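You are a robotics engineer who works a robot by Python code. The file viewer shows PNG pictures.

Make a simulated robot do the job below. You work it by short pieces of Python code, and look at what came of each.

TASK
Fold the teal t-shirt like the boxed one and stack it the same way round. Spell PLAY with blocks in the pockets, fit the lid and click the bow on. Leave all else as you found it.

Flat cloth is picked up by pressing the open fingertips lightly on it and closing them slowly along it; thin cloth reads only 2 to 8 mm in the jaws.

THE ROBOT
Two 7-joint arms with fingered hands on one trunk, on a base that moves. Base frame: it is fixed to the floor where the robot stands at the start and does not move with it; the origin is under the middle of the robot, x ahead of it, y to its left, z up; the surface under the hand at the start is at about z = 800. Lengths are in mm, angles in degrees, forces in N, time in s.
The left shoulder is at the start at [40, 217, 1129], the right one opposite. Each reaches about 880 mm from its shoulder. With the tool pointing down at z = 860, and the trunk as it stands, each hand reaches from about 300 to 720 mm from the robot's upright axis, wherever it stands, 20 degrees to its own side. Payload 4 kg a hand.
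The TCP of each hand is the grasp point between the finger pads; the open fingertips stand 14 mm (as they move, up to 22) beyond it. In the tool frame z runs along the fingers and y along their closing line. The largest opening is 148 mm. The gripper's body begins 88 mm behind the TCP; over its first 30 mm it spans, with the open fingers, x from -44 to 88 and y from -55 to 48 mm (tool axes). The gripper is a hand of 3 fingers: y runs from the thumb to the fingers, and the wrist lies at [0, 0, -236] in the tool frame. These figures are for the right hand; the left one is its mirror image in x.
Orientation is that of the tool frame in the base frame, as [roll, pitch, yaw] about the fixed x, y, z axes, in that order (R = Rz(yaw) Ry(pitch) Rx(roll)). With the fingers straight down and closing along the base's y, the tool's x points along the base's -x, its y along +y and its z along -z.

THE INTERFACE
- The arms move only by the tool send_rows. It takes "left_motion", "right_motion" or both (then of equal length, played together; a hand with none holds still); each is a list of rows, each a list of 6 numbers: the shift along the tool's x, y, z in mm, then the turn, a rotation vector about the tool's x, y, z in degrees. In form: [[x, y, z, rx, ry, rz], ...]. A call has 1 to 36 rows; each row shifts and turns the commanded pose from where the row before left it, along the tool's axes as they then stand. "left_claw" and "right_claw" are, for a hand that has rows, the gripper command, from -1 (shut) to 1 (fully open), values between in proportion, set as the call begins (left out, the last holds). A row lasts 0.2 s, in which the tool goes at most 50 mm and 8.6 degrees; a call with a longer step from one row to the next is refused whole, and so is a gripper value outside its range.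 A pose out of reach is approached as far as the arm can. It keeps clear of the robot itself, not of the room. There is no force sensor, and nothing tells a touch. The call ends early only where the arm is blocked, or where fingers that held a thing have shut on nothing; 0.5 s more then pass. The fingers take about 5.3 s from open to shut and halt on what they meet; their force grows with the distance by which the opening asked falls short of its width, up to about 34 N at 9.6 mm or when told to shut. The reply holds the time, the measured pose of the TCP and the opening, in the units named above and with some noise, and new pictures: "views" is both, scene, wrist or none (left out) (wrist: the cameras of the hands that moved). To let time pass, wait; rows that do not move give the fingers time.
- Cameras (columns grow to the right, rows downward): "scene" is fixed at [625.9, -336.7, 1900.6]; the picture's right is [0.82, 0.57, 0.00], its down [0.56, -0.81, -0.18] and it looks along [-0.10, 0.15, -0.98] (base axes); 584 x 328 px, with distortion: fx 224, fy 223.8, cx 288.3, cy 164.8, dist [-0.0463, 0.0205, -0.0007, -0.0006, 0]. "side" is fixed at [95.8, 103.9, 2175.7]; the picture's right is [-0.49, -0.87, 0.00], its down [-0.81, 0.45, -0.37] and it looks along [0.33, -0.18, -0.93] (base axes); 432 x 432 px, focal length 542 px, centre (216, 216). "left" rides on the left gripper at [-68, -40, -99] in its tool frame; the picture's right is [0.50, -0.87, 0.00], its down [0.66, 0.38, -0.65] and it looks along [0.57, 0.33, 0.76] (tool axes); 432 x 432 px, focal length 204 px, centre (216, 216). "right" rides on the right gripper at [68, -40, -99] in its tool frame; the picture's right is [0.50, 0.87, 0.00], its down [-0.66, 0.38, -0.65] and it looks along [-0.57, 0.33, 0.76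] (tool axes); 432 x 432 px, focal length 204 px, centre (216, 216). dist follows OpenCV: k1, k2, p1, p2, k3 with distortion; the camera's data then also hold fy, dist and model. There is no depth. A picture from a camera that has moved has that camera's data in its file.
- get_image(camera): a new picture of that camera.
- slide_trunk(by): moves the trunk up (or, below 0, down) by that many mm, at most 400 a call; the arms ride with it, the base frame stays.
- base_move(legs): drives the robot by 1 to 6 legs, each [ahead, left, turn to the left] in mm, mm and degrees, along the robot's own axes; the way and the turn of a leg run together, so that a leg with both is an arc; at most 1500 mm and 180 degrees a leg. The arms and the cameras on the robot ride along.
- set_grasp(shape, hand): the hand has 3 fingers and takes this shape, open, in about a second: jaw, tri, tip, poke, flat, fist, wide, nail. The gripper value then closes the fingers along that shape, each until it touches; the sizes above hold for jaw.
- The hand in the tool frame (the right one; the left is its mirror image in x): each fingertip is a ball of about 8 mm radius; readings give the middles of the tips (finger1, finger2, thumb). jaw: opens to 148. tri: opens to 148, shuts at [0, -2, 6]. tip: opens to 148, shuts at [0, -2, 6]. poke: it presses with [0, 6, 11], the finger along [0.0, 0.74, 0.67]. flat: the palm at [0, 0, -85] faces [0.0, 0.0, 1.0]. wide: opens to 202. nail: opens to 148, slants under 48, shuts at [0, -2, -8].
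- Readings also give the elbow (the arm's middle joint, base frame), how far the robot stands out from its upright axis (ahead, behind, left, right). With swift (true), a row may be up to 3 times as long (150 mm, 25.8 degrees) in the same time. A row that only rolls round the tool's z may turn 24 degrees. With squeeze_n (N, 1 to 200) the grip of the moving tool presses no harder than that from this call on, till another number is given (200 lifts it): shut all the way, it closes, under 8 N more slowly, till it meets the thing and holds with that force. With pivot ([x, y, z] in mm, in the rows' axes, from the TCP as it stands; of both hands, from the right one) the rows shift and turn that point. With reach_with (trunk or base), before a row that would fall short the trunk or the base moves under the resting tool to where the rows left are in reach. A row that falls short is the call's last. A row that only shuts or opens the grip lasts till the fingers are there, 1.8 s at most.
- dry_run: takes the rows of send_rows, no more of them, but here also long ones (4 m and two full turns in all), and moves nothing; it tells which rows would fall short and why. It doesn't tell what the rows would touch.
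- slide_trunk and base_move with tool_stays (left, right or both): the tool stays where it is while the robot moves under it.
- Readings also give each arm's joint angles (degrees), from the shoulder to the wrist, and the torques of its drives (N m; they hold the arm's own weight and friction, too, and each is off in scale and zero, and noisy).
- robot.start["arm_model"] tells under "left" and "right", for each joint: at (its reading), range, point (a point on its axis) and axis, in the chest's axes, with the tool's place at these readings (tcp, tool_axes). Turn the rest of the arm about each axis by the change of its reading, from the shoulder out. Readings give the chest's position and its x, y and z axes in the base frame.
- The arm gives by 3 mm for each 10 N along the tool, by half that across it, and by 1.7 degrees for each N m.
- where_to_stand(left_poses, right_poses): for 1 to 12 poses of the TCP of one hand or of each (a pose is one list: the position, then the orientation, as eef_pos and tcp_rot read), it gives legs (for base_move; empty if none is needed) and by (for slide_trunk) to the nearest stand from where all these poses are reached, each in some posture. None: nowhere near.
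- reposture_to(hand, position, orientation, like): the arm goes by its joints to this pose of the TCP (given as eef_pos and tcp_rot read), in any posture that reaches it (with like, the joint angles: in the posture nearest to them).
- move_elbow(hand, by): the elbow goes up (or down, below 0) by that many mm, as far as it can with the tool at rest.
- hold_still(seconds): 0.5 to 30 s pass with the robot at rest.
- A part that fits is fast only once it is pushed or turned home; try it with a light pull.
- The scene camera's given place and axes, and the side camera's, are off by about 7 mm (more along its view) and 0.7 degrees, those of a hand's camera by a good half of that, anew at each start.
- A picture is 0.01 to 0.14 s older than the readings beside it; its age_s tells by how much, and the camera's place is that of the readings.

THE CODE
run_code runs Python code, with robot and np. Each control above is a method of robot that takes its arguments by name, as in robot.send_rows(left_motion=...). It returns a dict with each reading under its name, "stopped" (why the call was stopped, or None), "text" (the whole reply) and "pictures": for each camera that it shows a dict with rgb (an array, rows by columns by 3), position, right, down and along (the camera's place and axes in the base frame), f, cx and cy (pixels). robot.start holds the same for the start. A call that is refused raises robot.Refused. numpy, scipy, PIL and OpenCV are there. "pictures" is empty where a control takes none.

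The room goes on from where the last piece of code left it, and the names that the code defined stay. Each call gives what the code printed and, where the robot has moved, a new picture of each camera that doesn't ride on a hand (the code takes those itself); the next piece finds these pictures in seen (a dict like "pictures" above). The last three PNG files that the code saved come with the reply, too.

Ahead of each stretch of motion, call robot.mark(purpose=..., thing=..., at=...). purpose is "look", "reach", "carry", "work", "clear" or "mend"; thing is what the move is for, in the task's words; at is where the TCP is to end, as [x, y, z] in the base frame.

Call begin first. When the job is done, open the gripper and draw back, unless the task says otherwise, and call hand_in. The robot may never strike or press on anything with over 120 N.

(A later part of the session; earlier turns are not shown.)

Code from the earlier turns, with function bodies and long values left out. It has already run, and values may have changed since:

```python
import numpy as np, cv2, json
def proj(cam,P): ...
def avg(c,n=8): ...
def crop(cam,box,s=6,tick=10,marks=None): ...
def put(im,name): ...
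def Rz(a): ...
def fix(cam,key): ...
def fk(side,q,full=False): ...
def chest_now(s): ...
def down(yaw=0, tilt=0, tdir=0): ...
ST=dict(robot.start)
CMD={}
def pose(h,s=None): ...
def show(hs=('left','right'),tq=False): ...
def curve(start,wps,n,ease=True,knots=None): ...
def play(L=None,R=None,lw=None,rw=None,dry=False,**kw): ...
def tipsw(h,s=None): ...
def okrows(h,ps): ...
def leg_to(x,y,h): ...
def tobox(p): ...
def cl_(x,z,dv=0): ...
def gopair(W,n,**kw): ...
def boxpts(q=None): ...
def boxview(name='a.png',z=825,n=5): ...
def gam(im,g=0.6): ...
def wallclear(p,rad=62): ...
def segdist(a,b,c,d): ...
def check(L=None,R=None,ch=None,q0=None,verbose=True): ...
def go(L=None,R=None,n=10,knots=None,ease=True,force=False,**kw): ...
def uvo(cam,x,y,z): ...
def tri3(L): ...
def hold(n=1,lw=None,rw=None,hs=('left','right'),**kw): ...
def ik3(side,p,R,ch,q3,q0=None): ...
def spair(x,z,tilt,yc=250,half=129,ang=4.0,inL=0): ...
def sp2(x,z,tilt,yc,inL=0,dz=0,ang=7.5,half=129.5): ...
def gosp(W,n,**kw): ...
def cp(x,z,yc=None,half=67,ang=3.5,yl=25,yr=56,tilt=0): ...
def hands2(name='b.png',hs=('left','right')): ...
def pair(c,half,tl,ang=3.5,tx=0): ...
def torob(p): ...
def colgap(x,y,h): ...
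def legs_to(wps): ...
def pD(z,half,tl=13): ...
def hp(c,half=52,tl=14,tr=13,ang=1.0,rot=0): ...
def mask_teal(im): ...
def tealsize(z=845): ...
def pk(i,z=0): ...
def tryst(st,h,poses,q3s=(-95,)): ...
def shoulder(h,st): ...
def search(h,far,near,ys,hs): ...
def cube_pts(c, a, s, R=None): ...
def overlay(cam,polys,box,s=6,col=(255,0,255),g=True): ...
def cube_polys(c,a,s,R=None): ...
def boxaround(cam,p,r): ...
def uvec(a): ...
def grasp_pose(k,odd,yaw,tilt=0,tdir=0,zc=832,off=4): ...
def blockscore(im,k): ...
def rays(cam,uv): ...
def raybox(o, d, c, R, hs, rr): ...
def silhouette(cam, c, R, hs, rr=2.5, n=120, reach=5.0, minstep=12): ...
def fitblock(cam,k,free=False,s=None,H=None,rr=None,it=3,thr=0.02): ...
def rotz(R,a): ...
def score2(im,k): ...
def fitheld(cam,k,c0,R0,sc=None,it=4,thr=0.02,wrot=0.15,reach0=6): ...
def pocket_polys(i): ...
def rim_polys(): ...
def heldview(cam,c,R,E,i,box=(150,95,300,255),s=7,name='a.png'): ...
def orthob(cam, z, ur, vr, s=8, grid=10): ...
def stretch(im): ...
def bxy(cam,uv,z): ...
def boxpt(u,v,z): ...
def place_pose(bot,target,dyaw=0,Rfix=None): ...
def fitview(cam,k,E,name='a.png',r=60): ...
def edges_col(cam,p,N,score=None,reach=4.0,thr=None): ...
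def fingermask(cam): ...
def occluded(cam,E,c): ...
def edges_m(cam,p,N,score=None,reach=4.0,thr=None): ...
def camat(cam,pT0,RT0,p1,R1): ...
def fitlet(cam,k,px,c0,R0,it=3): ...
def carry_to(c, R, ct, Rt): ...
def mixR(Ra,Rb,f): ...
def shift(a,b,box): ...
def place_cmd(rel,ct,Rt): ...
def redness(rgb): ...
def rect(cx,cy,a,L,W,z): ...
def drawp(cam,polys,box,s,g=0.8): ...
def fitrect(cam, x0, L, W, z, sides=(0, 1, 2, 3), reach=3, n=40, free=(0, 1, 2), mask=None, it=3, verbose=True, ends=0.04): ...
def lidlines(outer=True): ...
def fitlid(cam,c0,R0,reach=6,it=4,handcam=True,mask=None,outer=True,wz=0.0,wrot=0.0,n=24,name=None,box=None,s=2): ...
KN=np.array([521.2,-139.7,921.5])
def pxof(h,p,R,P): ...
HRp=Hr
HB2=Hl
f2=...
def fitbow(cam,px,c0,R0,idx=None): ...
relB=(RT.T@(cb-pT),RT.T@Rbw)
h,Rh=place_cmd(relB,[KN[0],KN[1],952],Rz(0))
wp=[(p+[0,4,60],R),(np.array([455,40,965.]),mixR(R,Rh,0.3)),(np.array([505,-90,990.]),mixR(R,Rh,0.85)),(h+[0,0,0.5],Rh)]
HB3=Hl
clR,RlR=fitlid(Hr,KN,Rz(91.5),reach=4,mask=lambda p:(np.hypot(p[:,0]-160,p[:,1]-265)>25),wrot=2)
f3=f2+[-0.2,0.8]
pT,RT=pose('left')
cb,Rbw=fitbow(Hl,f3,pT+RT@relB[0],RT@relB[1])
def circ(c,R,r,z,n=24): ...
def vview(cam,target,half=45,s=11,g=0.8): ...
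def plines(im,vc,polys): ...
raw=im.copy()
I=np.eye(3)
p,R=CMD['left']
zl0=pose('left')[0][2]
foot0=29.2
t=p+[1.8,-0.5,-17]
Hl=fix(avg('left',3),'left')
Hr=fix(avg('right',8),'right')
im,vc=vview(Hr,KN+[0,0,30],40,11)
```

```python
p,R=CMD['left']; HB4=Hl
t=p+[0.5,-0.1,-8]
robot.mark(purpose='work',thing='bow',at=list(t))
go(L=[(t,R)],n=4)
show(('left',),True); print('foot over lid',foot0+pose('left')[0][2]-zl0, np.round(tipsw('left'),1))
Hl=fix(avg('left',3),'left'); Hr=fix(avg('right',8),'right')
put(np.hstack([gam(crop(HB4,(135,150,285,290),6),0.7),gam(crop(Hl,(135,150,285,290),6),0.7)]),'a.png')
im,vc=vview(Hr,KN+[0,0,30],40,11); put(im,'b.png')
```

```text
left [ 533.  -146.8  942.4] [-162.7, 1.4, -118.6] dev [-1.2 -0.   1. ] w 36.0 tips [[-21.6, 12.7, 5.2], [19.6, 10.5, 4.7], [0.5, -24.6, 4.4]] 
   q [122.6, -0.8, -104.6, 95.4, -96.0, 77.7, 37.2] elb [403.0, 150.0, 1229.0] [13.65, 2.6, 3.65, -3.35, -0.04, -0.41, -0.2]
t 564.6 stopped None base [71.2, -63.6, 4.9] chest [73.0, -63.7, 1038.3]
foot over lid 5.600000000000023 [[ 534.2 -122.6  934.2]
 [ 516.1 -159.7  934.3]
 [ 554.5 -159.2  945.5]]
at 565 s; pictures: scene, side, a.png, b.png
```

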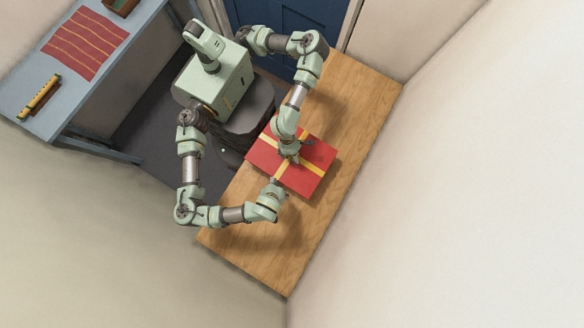

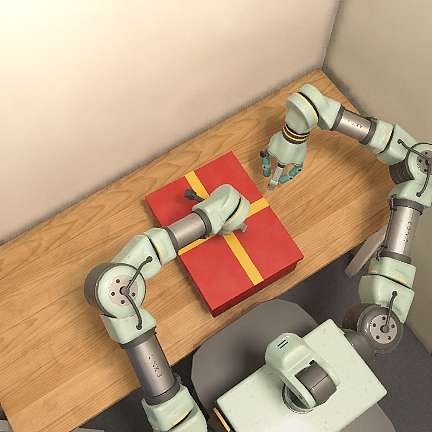

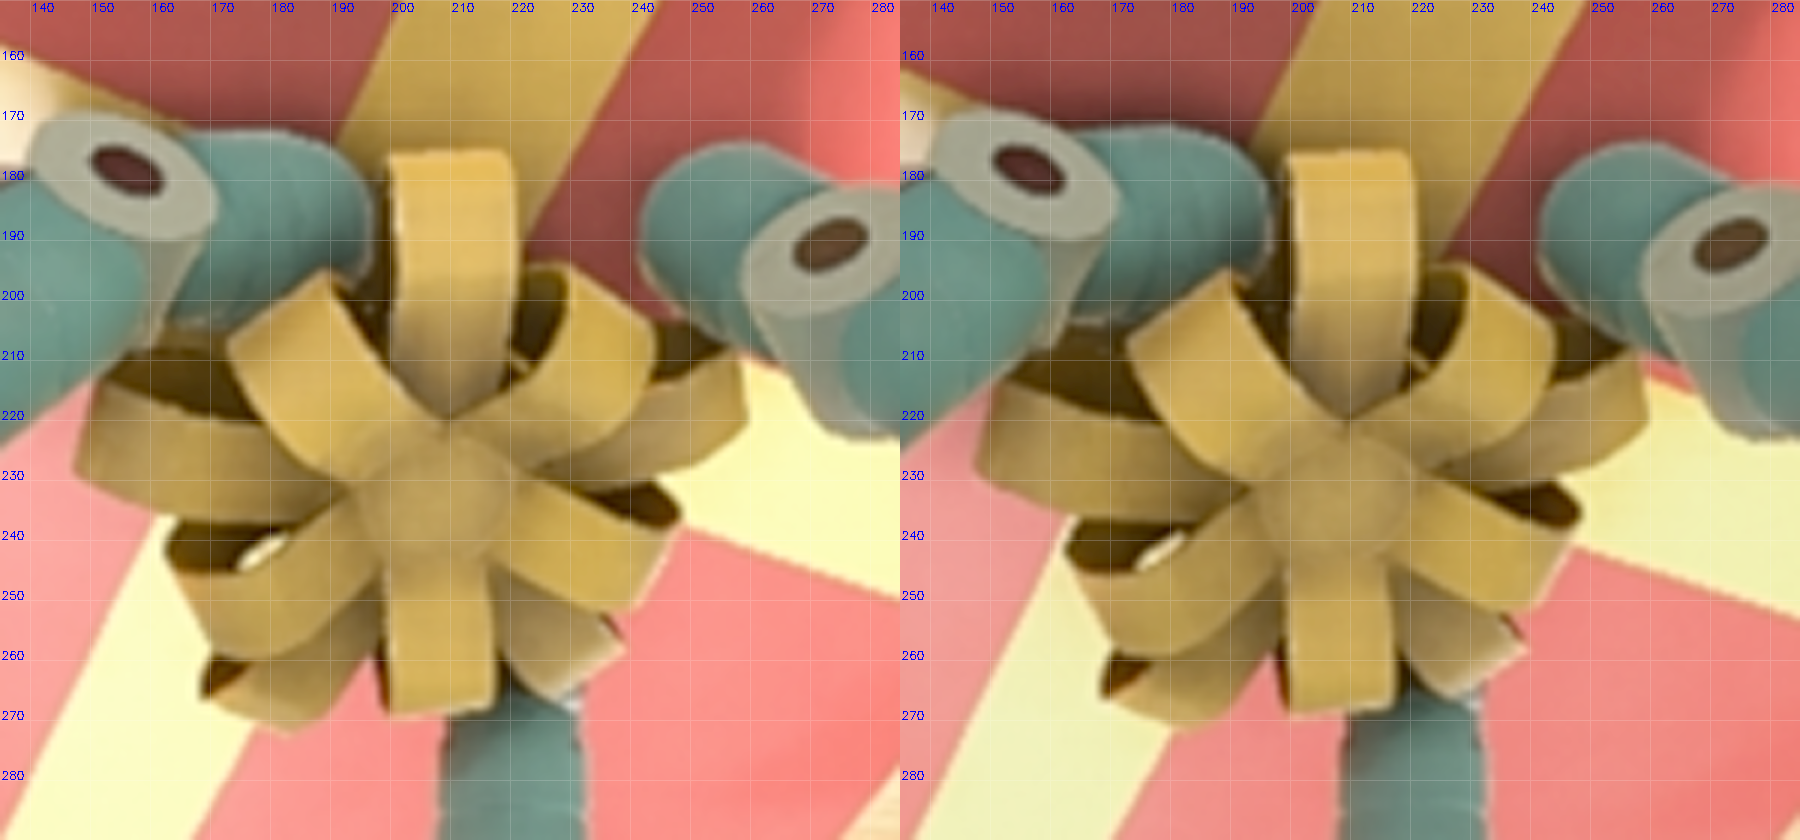

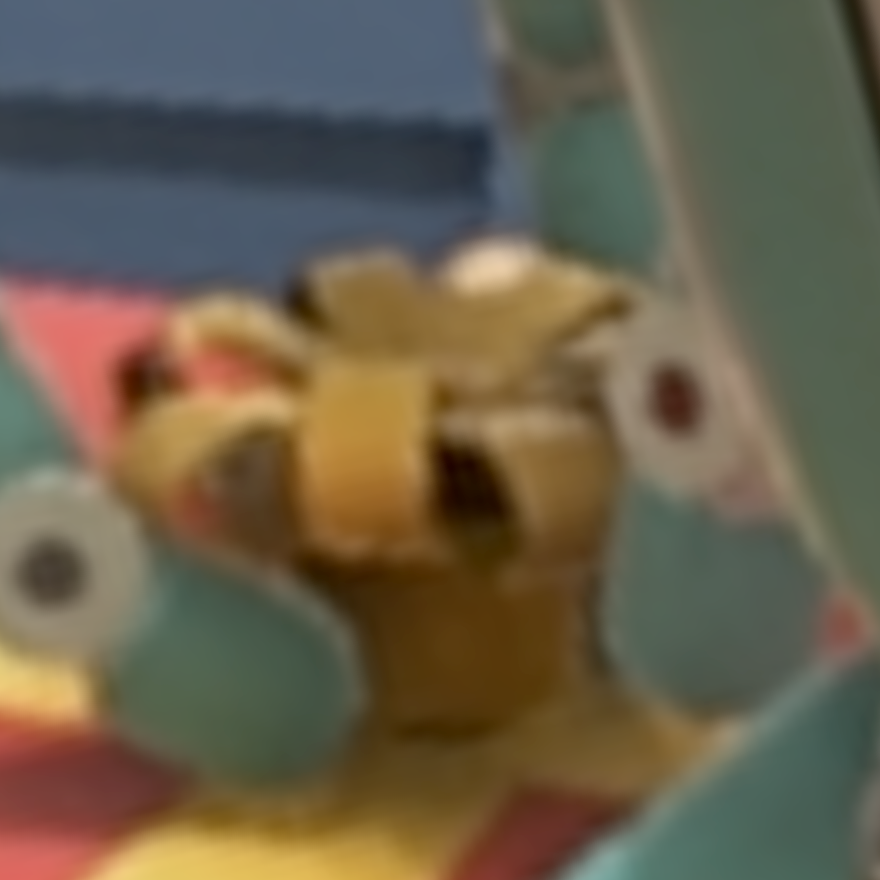

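```python
KL=np.array([523.0,-140.2])   # stud as the left arm sees it
p,R=CMD['left']; R60=down(60); cx=KL+[0.6,-0.1]
robot.mark(purpose='clear',thing='bow',at=[*cx,984])
ps=curve(CMD['left'],[(p+[0,0,1.2],R),(np.array([*cx,942.5]),R60)],9,True,[0.2,1])
ps+=curve(ps[-1],[(np.array([*cx,984.]),R60)],4)
for q,Rq in ps: pass
# predicted lowest fingertip height along the way
for i,(q,Rq) in enumerate(ps):
    r=min(24.5+14*0.2*i,46); print(i,[round((q+Rq@[r*np.cos(a),r*np.sin(a),5.5])[2],1) for a in np.radians([30,150,270])],end='; ')
check(ps,None)
play(ps[:9],None,lw=76)
show(('left',))
Hl=fix(avg('left',3),'left'); Hr=fix(avg('right',6),'right'); HB5=Hl
put(gam(crop(Hl,(135,130,305,290),6),0.7),'a.png')
im,vc=vview(Hr,KN+[0,0,30],40,11); put(im,'b.png')
```

```text
0 [np.float64(932.5), np.float64(933.5), np.float64(944.0)]; 1 [np.float64(932.6), np.float64(933.8), np.float64(945.5)]; 2 [np.float64(932.7), np.float64(933.8), np.float64(945.3)]; 3 [np.float64(933.1), np.float64(934.2), np.float64(944.3)]; 4 [np.float64(933.8), np.float64(934.7), np.float64(942.9)]; 5 [np.float64(934.6), np.float64(935.3), np.float64(941.3)]; 6 [np.float64(935.5), np.float64(935.9), np.float64(939.7)]; 7 [np.float64(936.3), np.float64(936.5), np.float64(938.2)]; 8 [np.float64(937.0), np.float64(937.0), np.float64(937.0)]; 9 [np.float64(945.2), np.float64(945.2), np.float64(945.2)]; 10 [np.float64(957.8), np.float64(957.8), np.float64(957.8)]; 11 [np.float64(970.3), np.float64(970.3), np.float64(970.3)]; 12 [np.float64(978.5), np.float64(978.5), np.float64(978.5)]; check: wall 267 arm-arm 161 err 0.0 elbow z 1213 joint margin 16 {'left': ([124, -7, -106, 73, -83, 100, 7], [397, 108, 1233]), 'right': ([107, 57, -88, 94, -101, 120, -3], [365, -545, 1107])}
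left [ 522.5 -140.1  942.1] [179.6, 0.1, -120.1] dev [-1.1  0.2 -0.4] w 76.2 tips [[-40.3, 22.6, 6.0], [40.3, 24.2, 5.9], [-0.2, -46.1, 5.2]] 
   q [121.0, -6.4, -106.7, 78.2, -83.7, 94.8, 13.0] elb [407.0, 115.0, 1217.0] 
t 568.0 stopped None base [71.2, -63.6, 4.9] chest [73.3, -64.0, 1038.3]
at 568 s; pictures: scene, side, a.png, b.png
```

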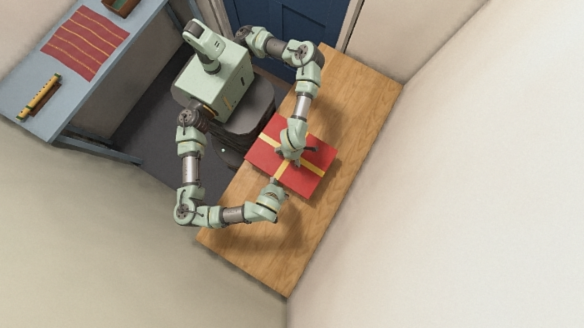

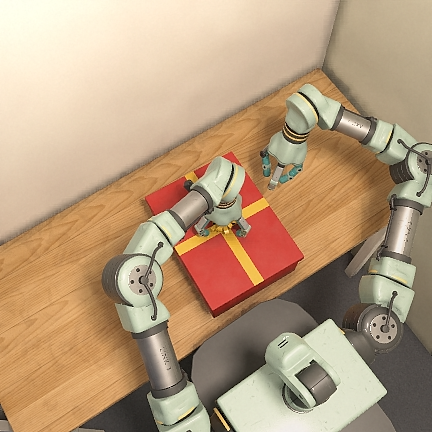

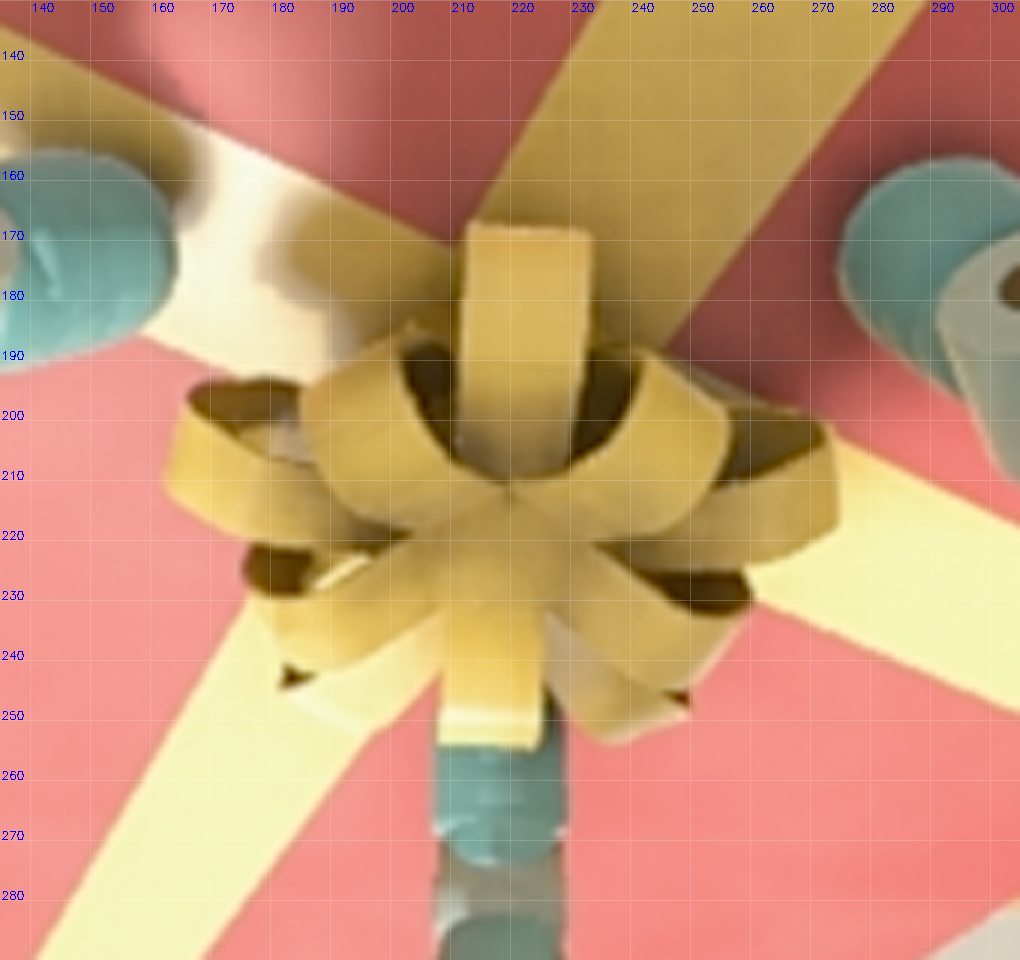

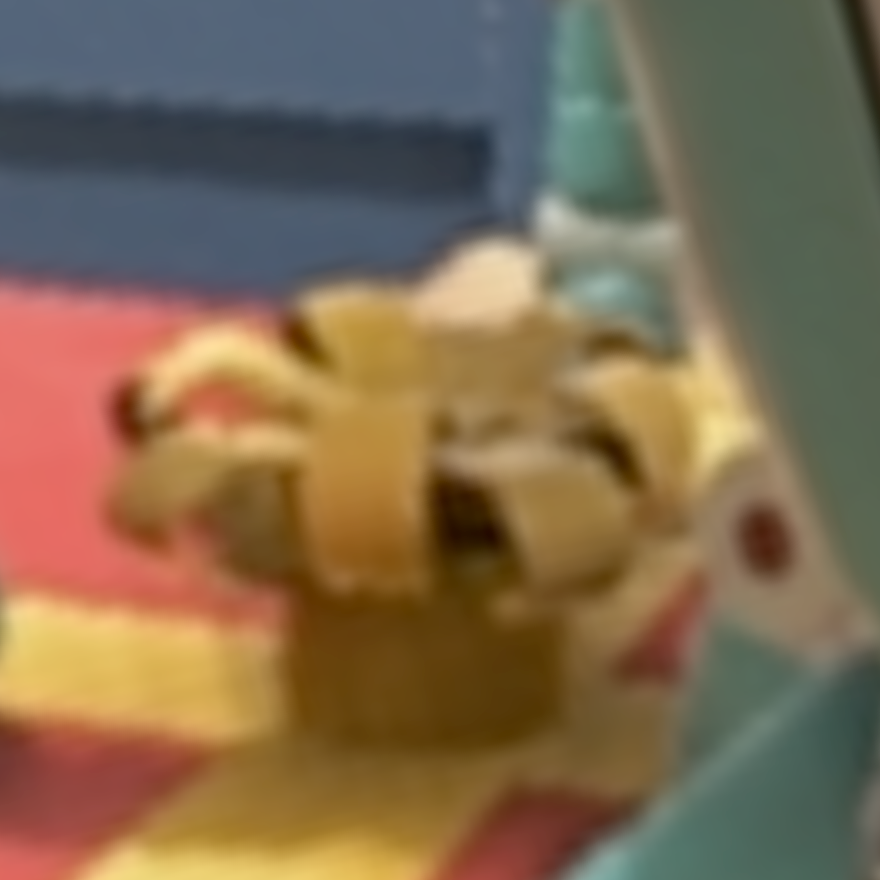

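```python
f5=np.array([(468,222),(593,232),(398,338),(298,400),(638,348),(730,420),(163,488),(840,525),(510,490),(438,745),(540,750),(280,688),(365,735),(692,712),(610,745),(243,570),(753,595)])/6+[135,130]
cb5,Rb5=fitbow(HB5,f5,np.array([523,-140,926.]),np.eye(3))
cl5,Rl5=fitlid(HB5,[523,-140.2,923.3],Rz(91.1),reach=4,mask=lambda p:(np.hypot(p[:,0]-219,p[:,1]-212)>66))
HR5=Hr
robot.mark(purpose='reach',thing='bow',at=[*cx,972])
play(ps[9:],None)
hold(2,lw=0,hs=('left',),squeeze_n=200)
show(('left',),True); print(np.round(tipsw('left'),1))
Hl=fix(avg('left',3),'left'); Hr=fix(avg('right',6),'right'); HB6=Hl
put(gam(crop(Hl,(150,120,290,260),6),0.7),'a.png')
im,vc=vview(Hr,KN+[0,0,30],40,11); put(im,'b.png')
```

```text
bow foot [ 520.6 -139.   926.4] cap [ 520.7 -139.   952.4] up [0.005 0.    1.   ] tilt 0.3 yaw 1.4 res 0.42
lid [ 520.6 -140.1  922.6] yaw 91.23 up [ 0.001  -0.0014  1.    ] tilt 0.10 n 197 mad 0.25
left [ 522.9 -140.5  983.5] [179.7, 0.1, -120.1] dev [-0.7 -0.2 -0.5] w 0.0 tips [[-7.6, 3.7, 5.5], [6.1, 3.5, 6.6], [0.1, -6.8, 6.9]] 
   q [124.8, -6.9, -105.8, 74.0, -82.0, 100.0, 7.7] elb [394.0, 111.0, 1237.0] [14.79, 3.86, 3.39, -3.47, 0.18, -0.29, -0.19]
t 572.4 stopped None base [71.2, -63.6, 4.9] chest [73.3, -64.0, 1038.3]
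[[ 523.5 -132.   978. ]
 [ 516.8 -144.   976.9]
 [ 528.7 -144.   976.6]]
at 572 s; pictures: scene, side, a.png, b.png
```

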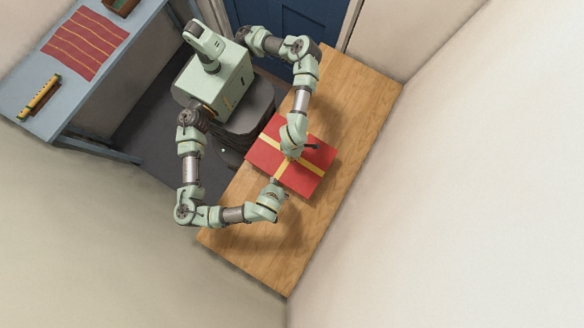

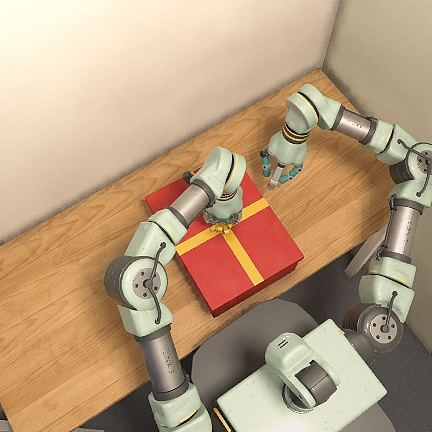

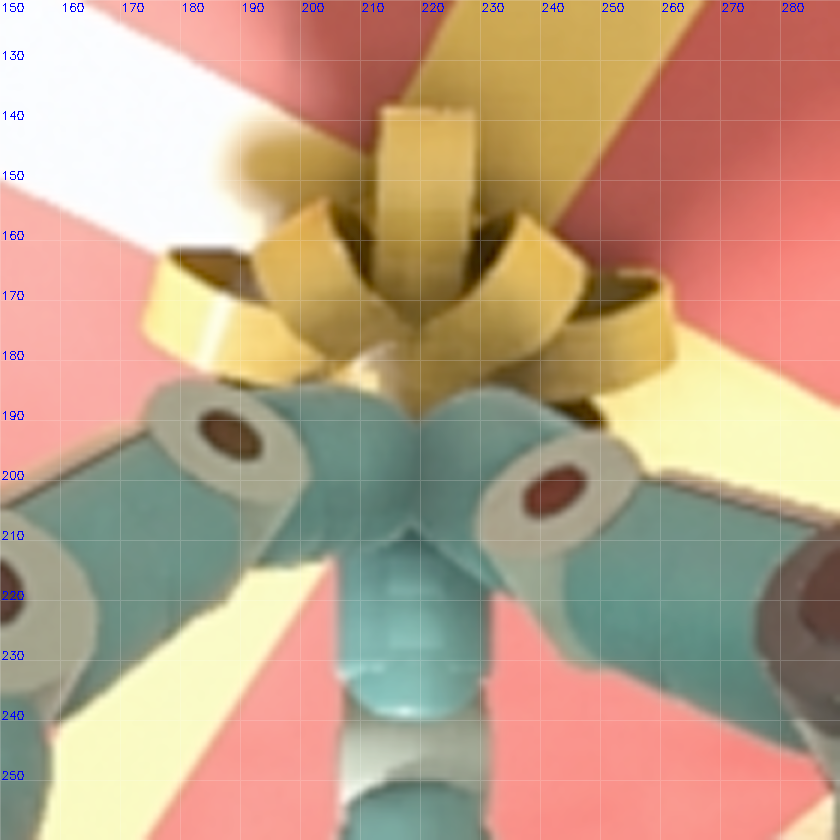

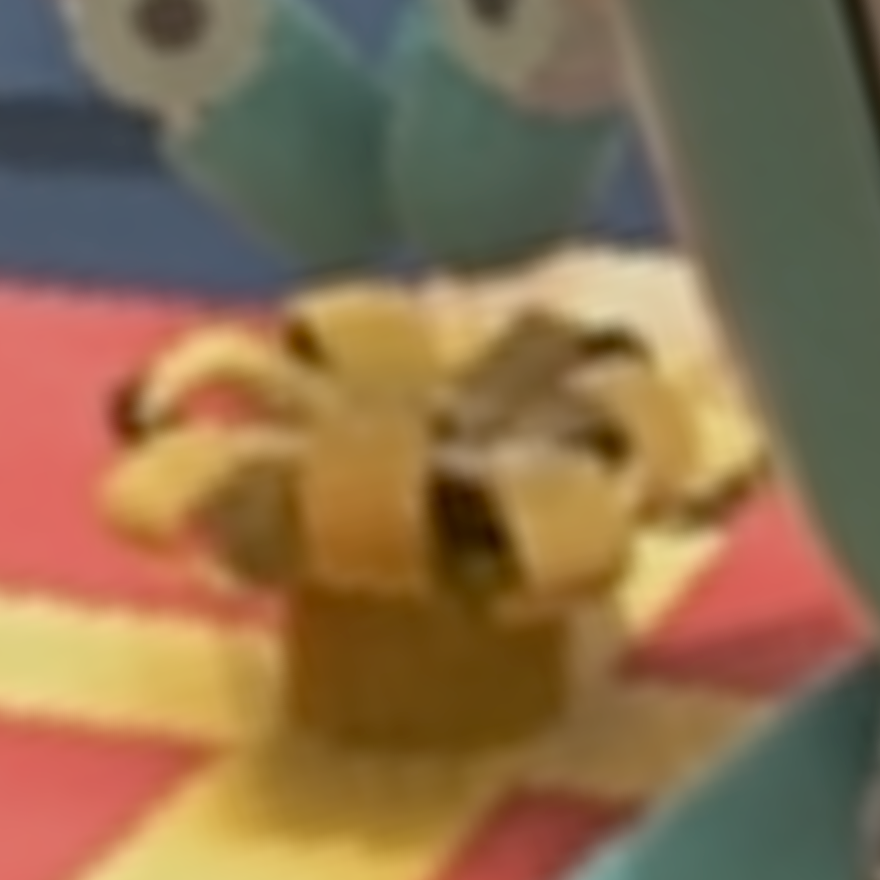

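```python
p,R=CMD['left']
robot.mark(purpose='work',thing='bow',at=[522.8,-140.1,966])
go(L=[(np.array([522.9,-139.9,965.]),R)],n=5)
show(('left',),True); print(np.round(tipsw('left'),1))
Hr=fix(avg('right',6),'right')
im0,vc=vview(HR5,KN+[0,0,30],40,11); im,vc=vview(Hr,KN+[0,0,30],40,11); put(np.hstack([im0,im]),'b.png')
```

```text
left [ 520.9 -141.   974.2] [-179.9, -0.1, -120.1] dev [-2.  -1.1  9.2] w 0.0 tips [[-5.6, 3.3, 4.9], [5.1, 3.7, 5.4], [-0.6, -5.2, 4.6]] 
   q [123.7, -6.4, -105.7, 75.6, -82.5, 98.2, 9.5] elb [398.0, 114.0, 1232.0] [7.18, 2.08, -2.24, -0.13, -0.31, -0.14, -0.22]
t 573.7 stopped None base [71.2, -63.7, 4.9] chest [71.1, -64.1, 1038.5]
[[ 520.9 -134.5  969.3]
 [ 515.1 -143.6  968.8]
 [ 525.7 -143.1  969.6]]
at 574 s; pictures: scene, side, b.png
```

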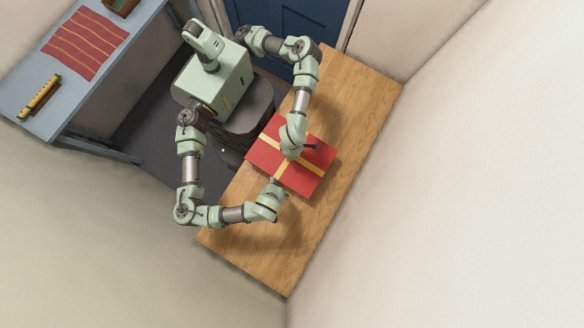

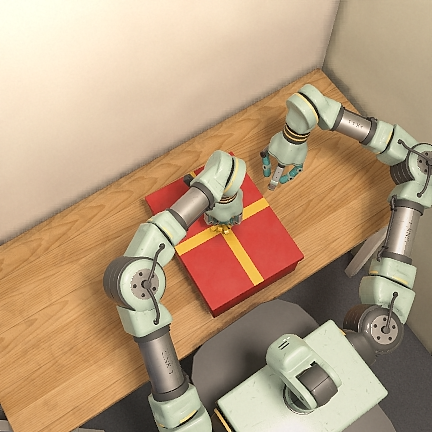

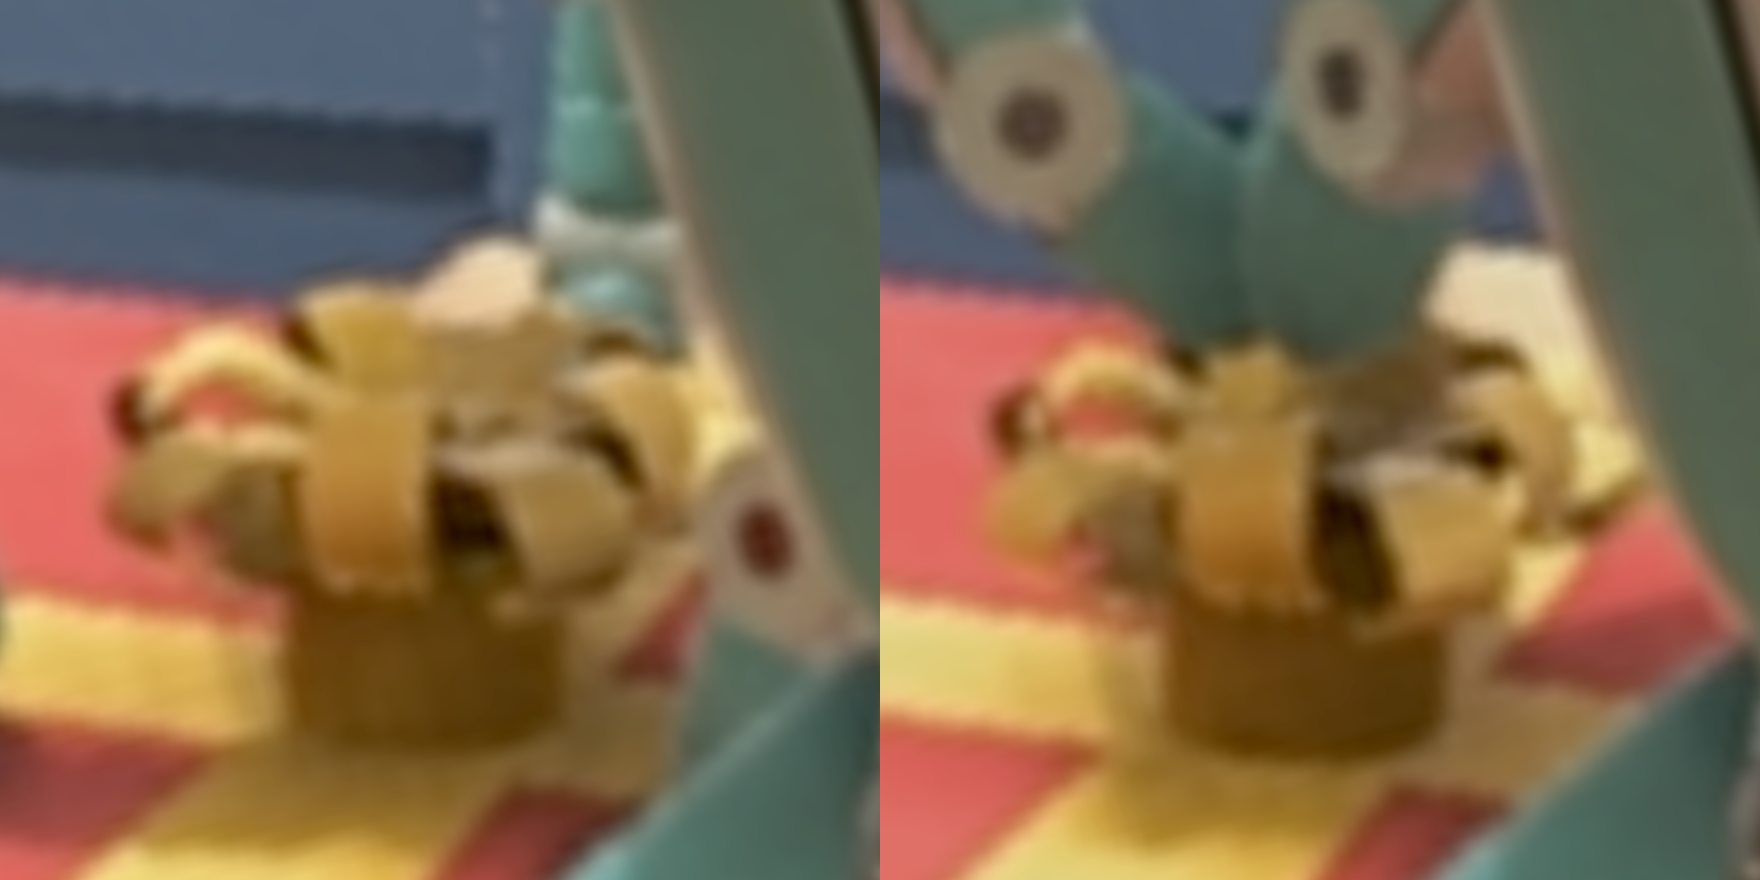

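```python
def force(h,tq0):
    q=np.array(ST[h+'_joint angles'],float); ch=chest_now(ST); J=[]
    for i in range(7):
        d=np.zeros(7); d[i]=0.01; J.append(ch[1]@(fk(h,q+d)[0]-fk(h,q-d)[0])/np.radians(0.02)/1000)
    dt=np.array(ST[h+'_joint torques'])-tq0
    return np.linalg.lstsq(np.array(J),dt,rcond=None)[0].round(1)
tq0=np.array([14.79,3.86,3.39,-3.47,0.18,-0.29,-0.19]); print(force('left',tq0))
def hubcheck(cam,name=None):
    c,R=fitlid(cam,KN+[-1,0,2.5],Rz(91.3),reach=3,mask=lambda p:(np.hypot(p[:,0]-160,p[:,1]-252)>24),wrot=2)
    im,vc=vview(cam,KN+[0,0,15],25,17); raw=im.copy()
    plines(im,vc,[(circ(c,I,12.6,0,48),(0,255,0)),(circ(c,I,12.6,3,48),(255,0,255))]); return np.vstack([im]),raw
a,ra=hubcheck(HR5); b,rb=hubcheck(Hr); put(np.hstack([a,b]),'a.png')
im,vc=vview(HRp,KN+[0,0,15],25,17)
c,R=fitlid(HRp,KN+[-1,0,2.5],Rz(91.3),reach=3,wrot=2); plines(im,vc,[(circ(c,I,7.25,0,48),(0,255,0)),(circ(c,I,12.6,0,48),(0,255,0))]); put(im,'b.png')
```

```text
[  1.1   4.1 -19. ]
lid [ 518.9 -139.5  924.7] yaw 91.41 up [ 0.0094 -0.0079  0.9999] tilt 0.71 n 214 mad 0.14
lid [ 518.8 -139.4  924.5] yaw 91.41 up [ 0.0092 -0.0087  0.9999] tilt 0.73 n 220 mad 0.12
lid [ 520.4 -139.2  924.7] yaw 91.30 up [ 0.0091 -0.0083  0.9999] tilt 0.71 n 273 mad 0.13
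at 574 s; pictures: a.png, b.png
```

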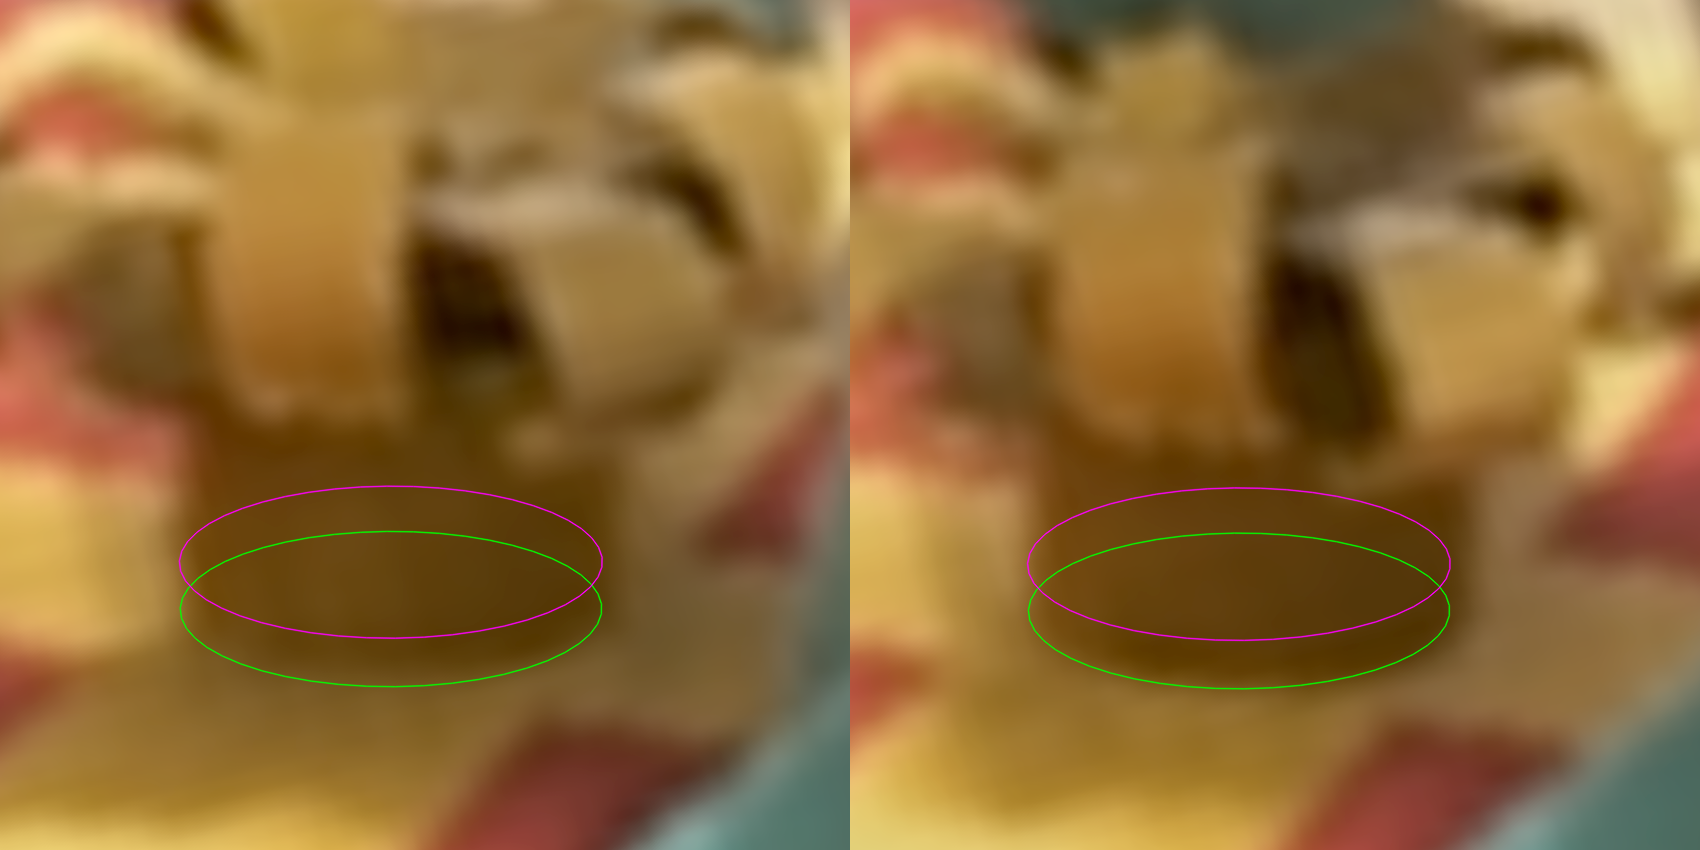

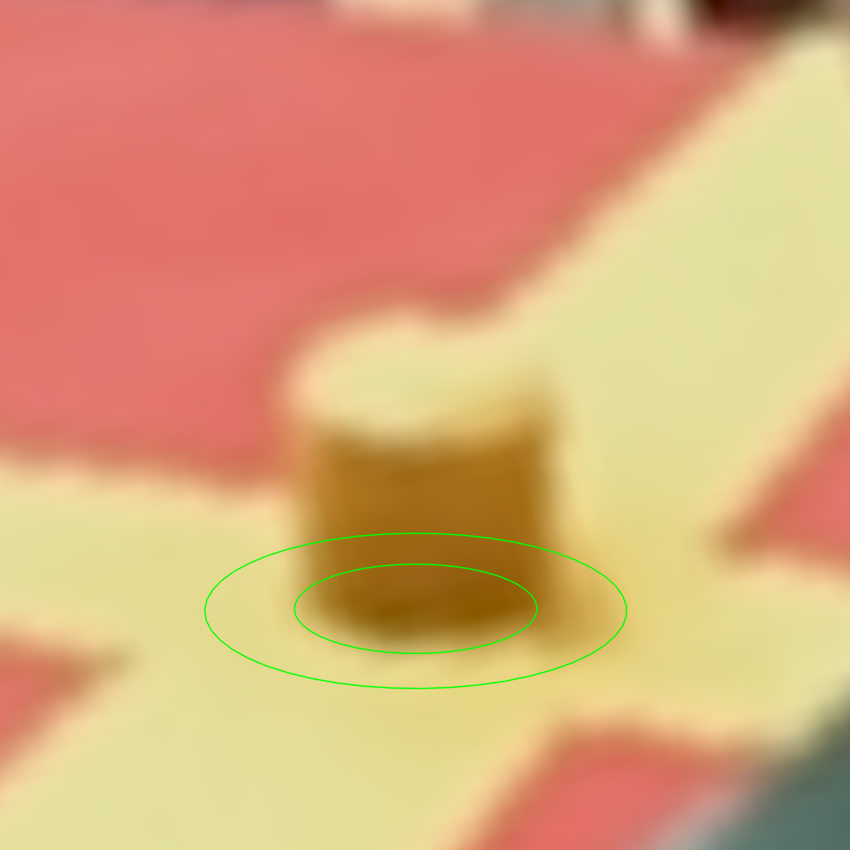

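```python
p,R=CMD['left']; HR6=Hr; z6=pose('left')[0][2]
robot.mark(purpose='work',thing='bow',at=[522,-140.5,973])
go(L=[(p+[1.0,0.5,-6],R)],n=3)
show(('left',),True); print(np.round(tipsw('left'),1),'sank',z6-pose('left')[0][2],force('left',tq0))
Hr=fix(avg('right',6),'right')
a,ra=hubcheck(HR6); b,rb=hubcheck(Hr); put(np.hstack([a,b]),'a.png')
im,vc=vview(Hr,KN+[0,0,30],40,11); put(im,'b.png')
```

```text
left [ 521.  -141.   974.1] [-179.7, -0.2, -120.0] dev [-2.9 -1.6 15.1] w 0.0 tips [[-5.6, 3.3, 4.9], [5.1, 3.7, 5.4], [-0.6, -5.2, 4.6]] 
   q [123.5, -6.4, -105.7, 75.5, -82.5, 98.0, 9.6] elb [399.0, 114.0, 1231.0] [3.04, 0.72, -5.4, 1.74, -0.74, -0.29, -0.16]
t 574.7 stopped None base [71.2, -63.6, 4.9] chest [70.0, -64.0, 1038.5]
[[ 521.  -134.5  969.2]
 [ 515.3 -143.6  968.7]
 [ 525.8 -143.1  969.5]] sank 0.10000000000002274 [  2.1   5.4 -29.9]
lid [ 518.8 -139.4  924.5] yaw 91.41 up [ 0.0092 -0.0086  0.9999] tilt 0.72 n 219 mad 0.12
lid [ 518.8 -139.4  924.6] yaw 91.40 up [ 0.009  -0.0085  0.9999] tilt 0.71 n 217 mad 0.13
at 575 s; pictures: scene, side, a.png, b.png
```

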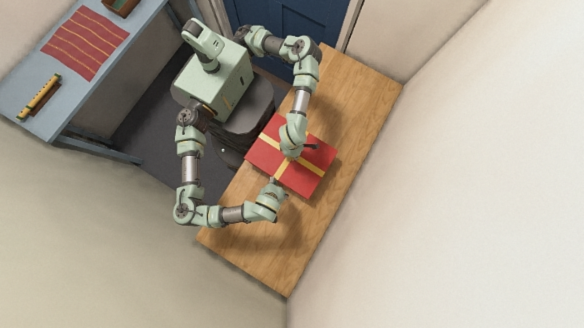

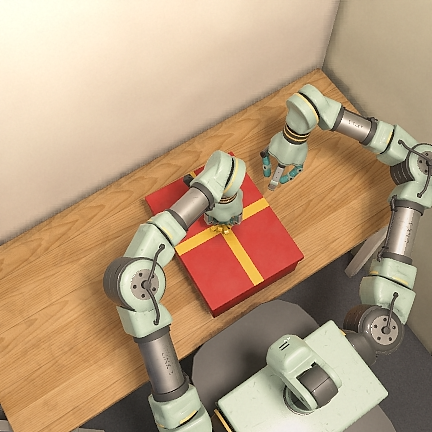

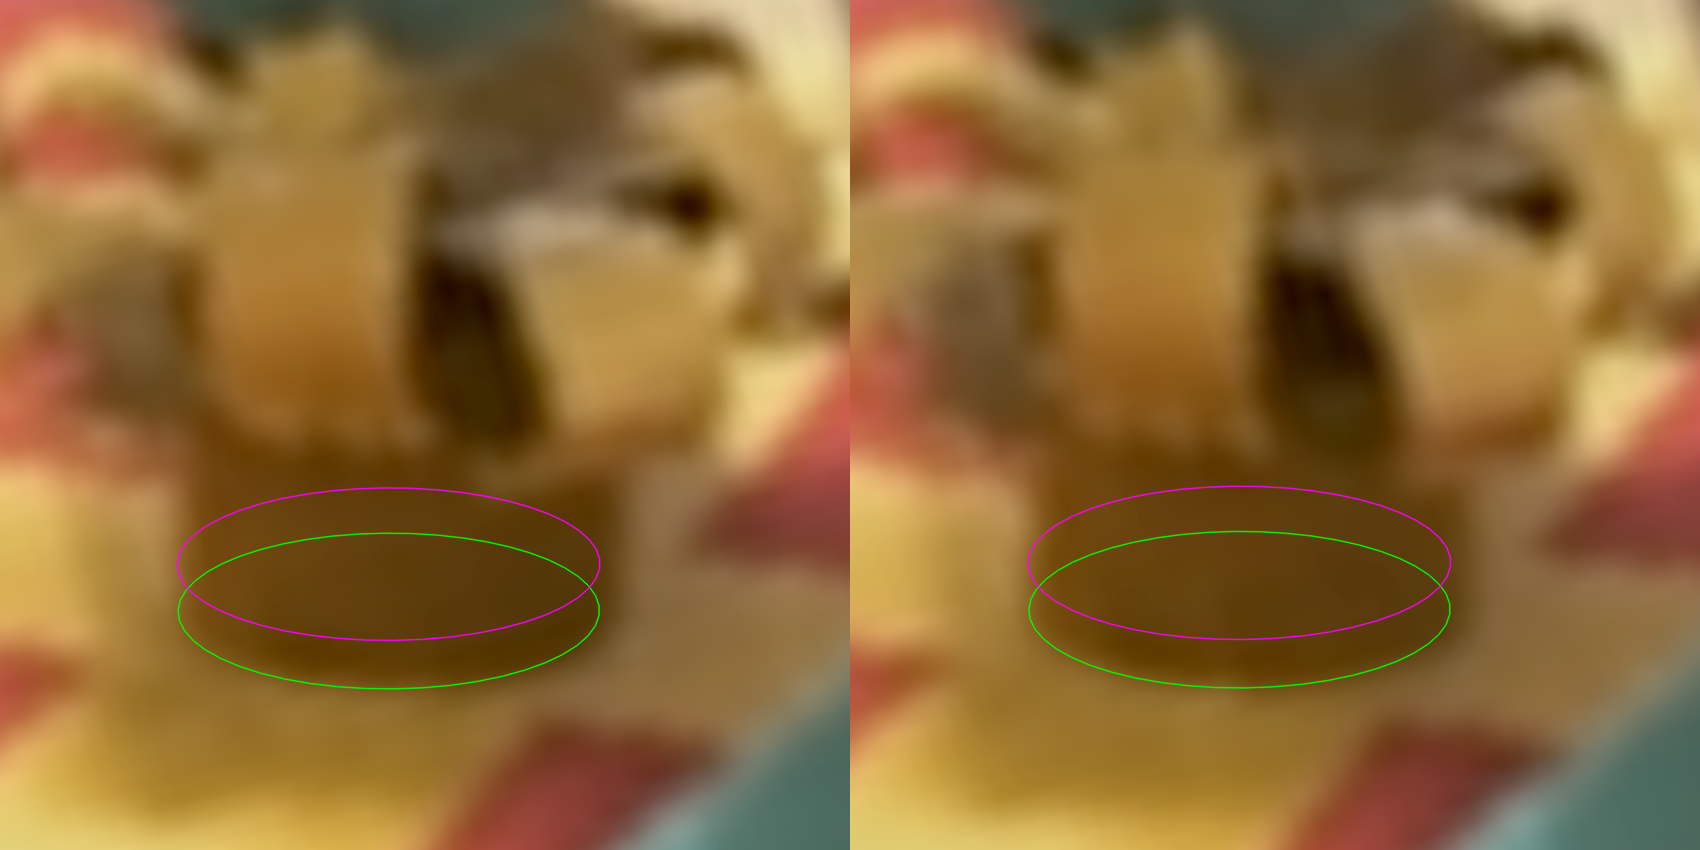

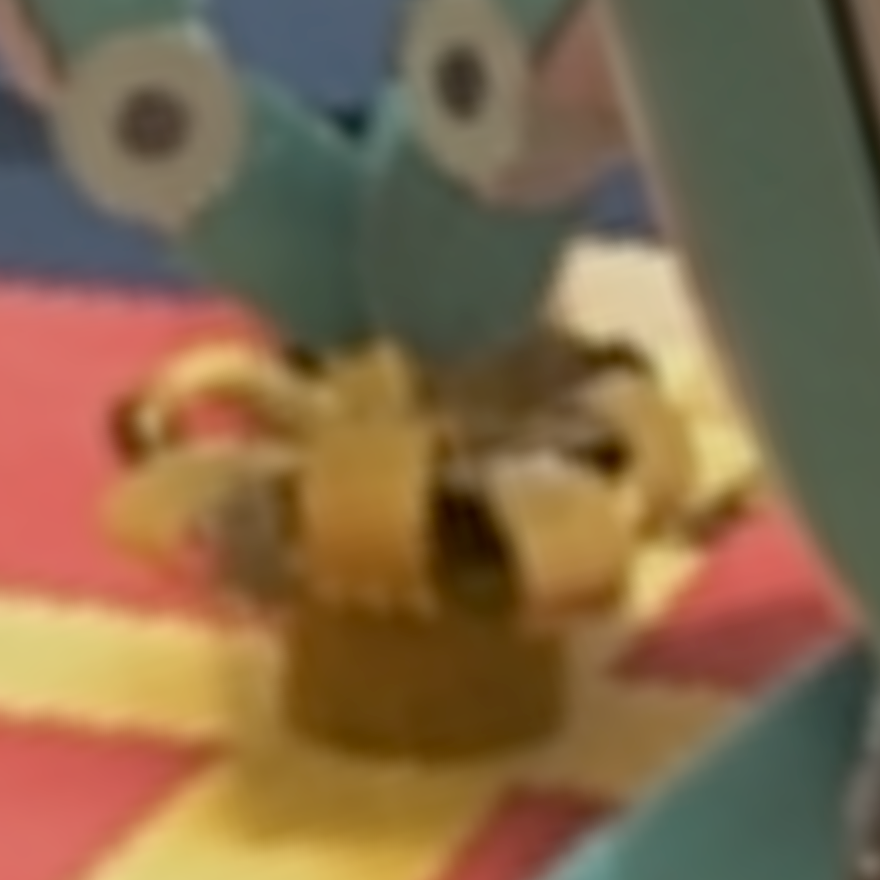

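```python
p,R=CMD['left']; cb_=np.array([521.6,-139.8])
robot.mark(purpose='reach',thing='bow',at=[*cb_,952])
go(L=[(np.array([*cb_,981.]),R)],n=3)
hold(2,lw=74,hs=('left',))
print(ST['left_grip_width'])
assert ST['left_grip_width']>70
go(L=[(np.array([*cb_,952.]),R)],n=4)
Hl=fix(avg('left',3),'left'); HB7=Hl; HR7=fix(avg('right',6),'right')
hold(1,lw=0,hs=('left',),squeeze_n=10)
show(('left',),True); print(np.round(tipsw('left'),1)); tq1=np.array(ST['left_joint torques'])
Hl=fix(avg('left',3),'left'); Hr=fix(avg('right',6),'right'); HR8=Hr; HB8=Hl
put(np.hstack([gam(crop(HB7,(145,130,295,270),6),0.7),gam(crop(Hl,(145,130,295,270),6),0.7)]),'a.png')
a,ra=hubcheck(HR7); b,rb=hubcheck(Hr); put(np.hstack([a,b]),'b.png')
```

```text
75.5
left [ 521.  -139.9  951.2] [179.7, 0.1, -120.1] dev [-0.6 -0.1 -0.8] w 60.8 tips [[-34.2, 20.0, 5.8], [33.4, 18.7, 6.9], [0.1, -38.1, 6.1]] 
   q [121.9, -6.3, -106.2, 77.9, -83.4, 95.7, 12.4] elb [405.0, 115.0, 1222.0] [15.5, 3.79, 3.13, -2.45, 0.2, -0.18, -0.2]
t 579.6 stopped None base [71.2, -63.6, 4.9] chest [73.5, -64.0, 1038.3]
[[ 520.8 -100.3  945.6]
 [ 488.  -159.4  944.3]
 [ 553.9 -159.1  944.9]]
lid [ 518.8 -139.4  924.6] yaw 91.39 up [ 0.0091 -0.0077  0.9999] tilt 0.68 n 220 mad 0.14
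lid [ 518.4 -139.3  924.9] yaw 91.54 up [ 0.0084 -0.0064  0.9999] tilt 0.60 n 216 mad 0.13
at 580 s; pictures: scene, side, a.png, b.png
```

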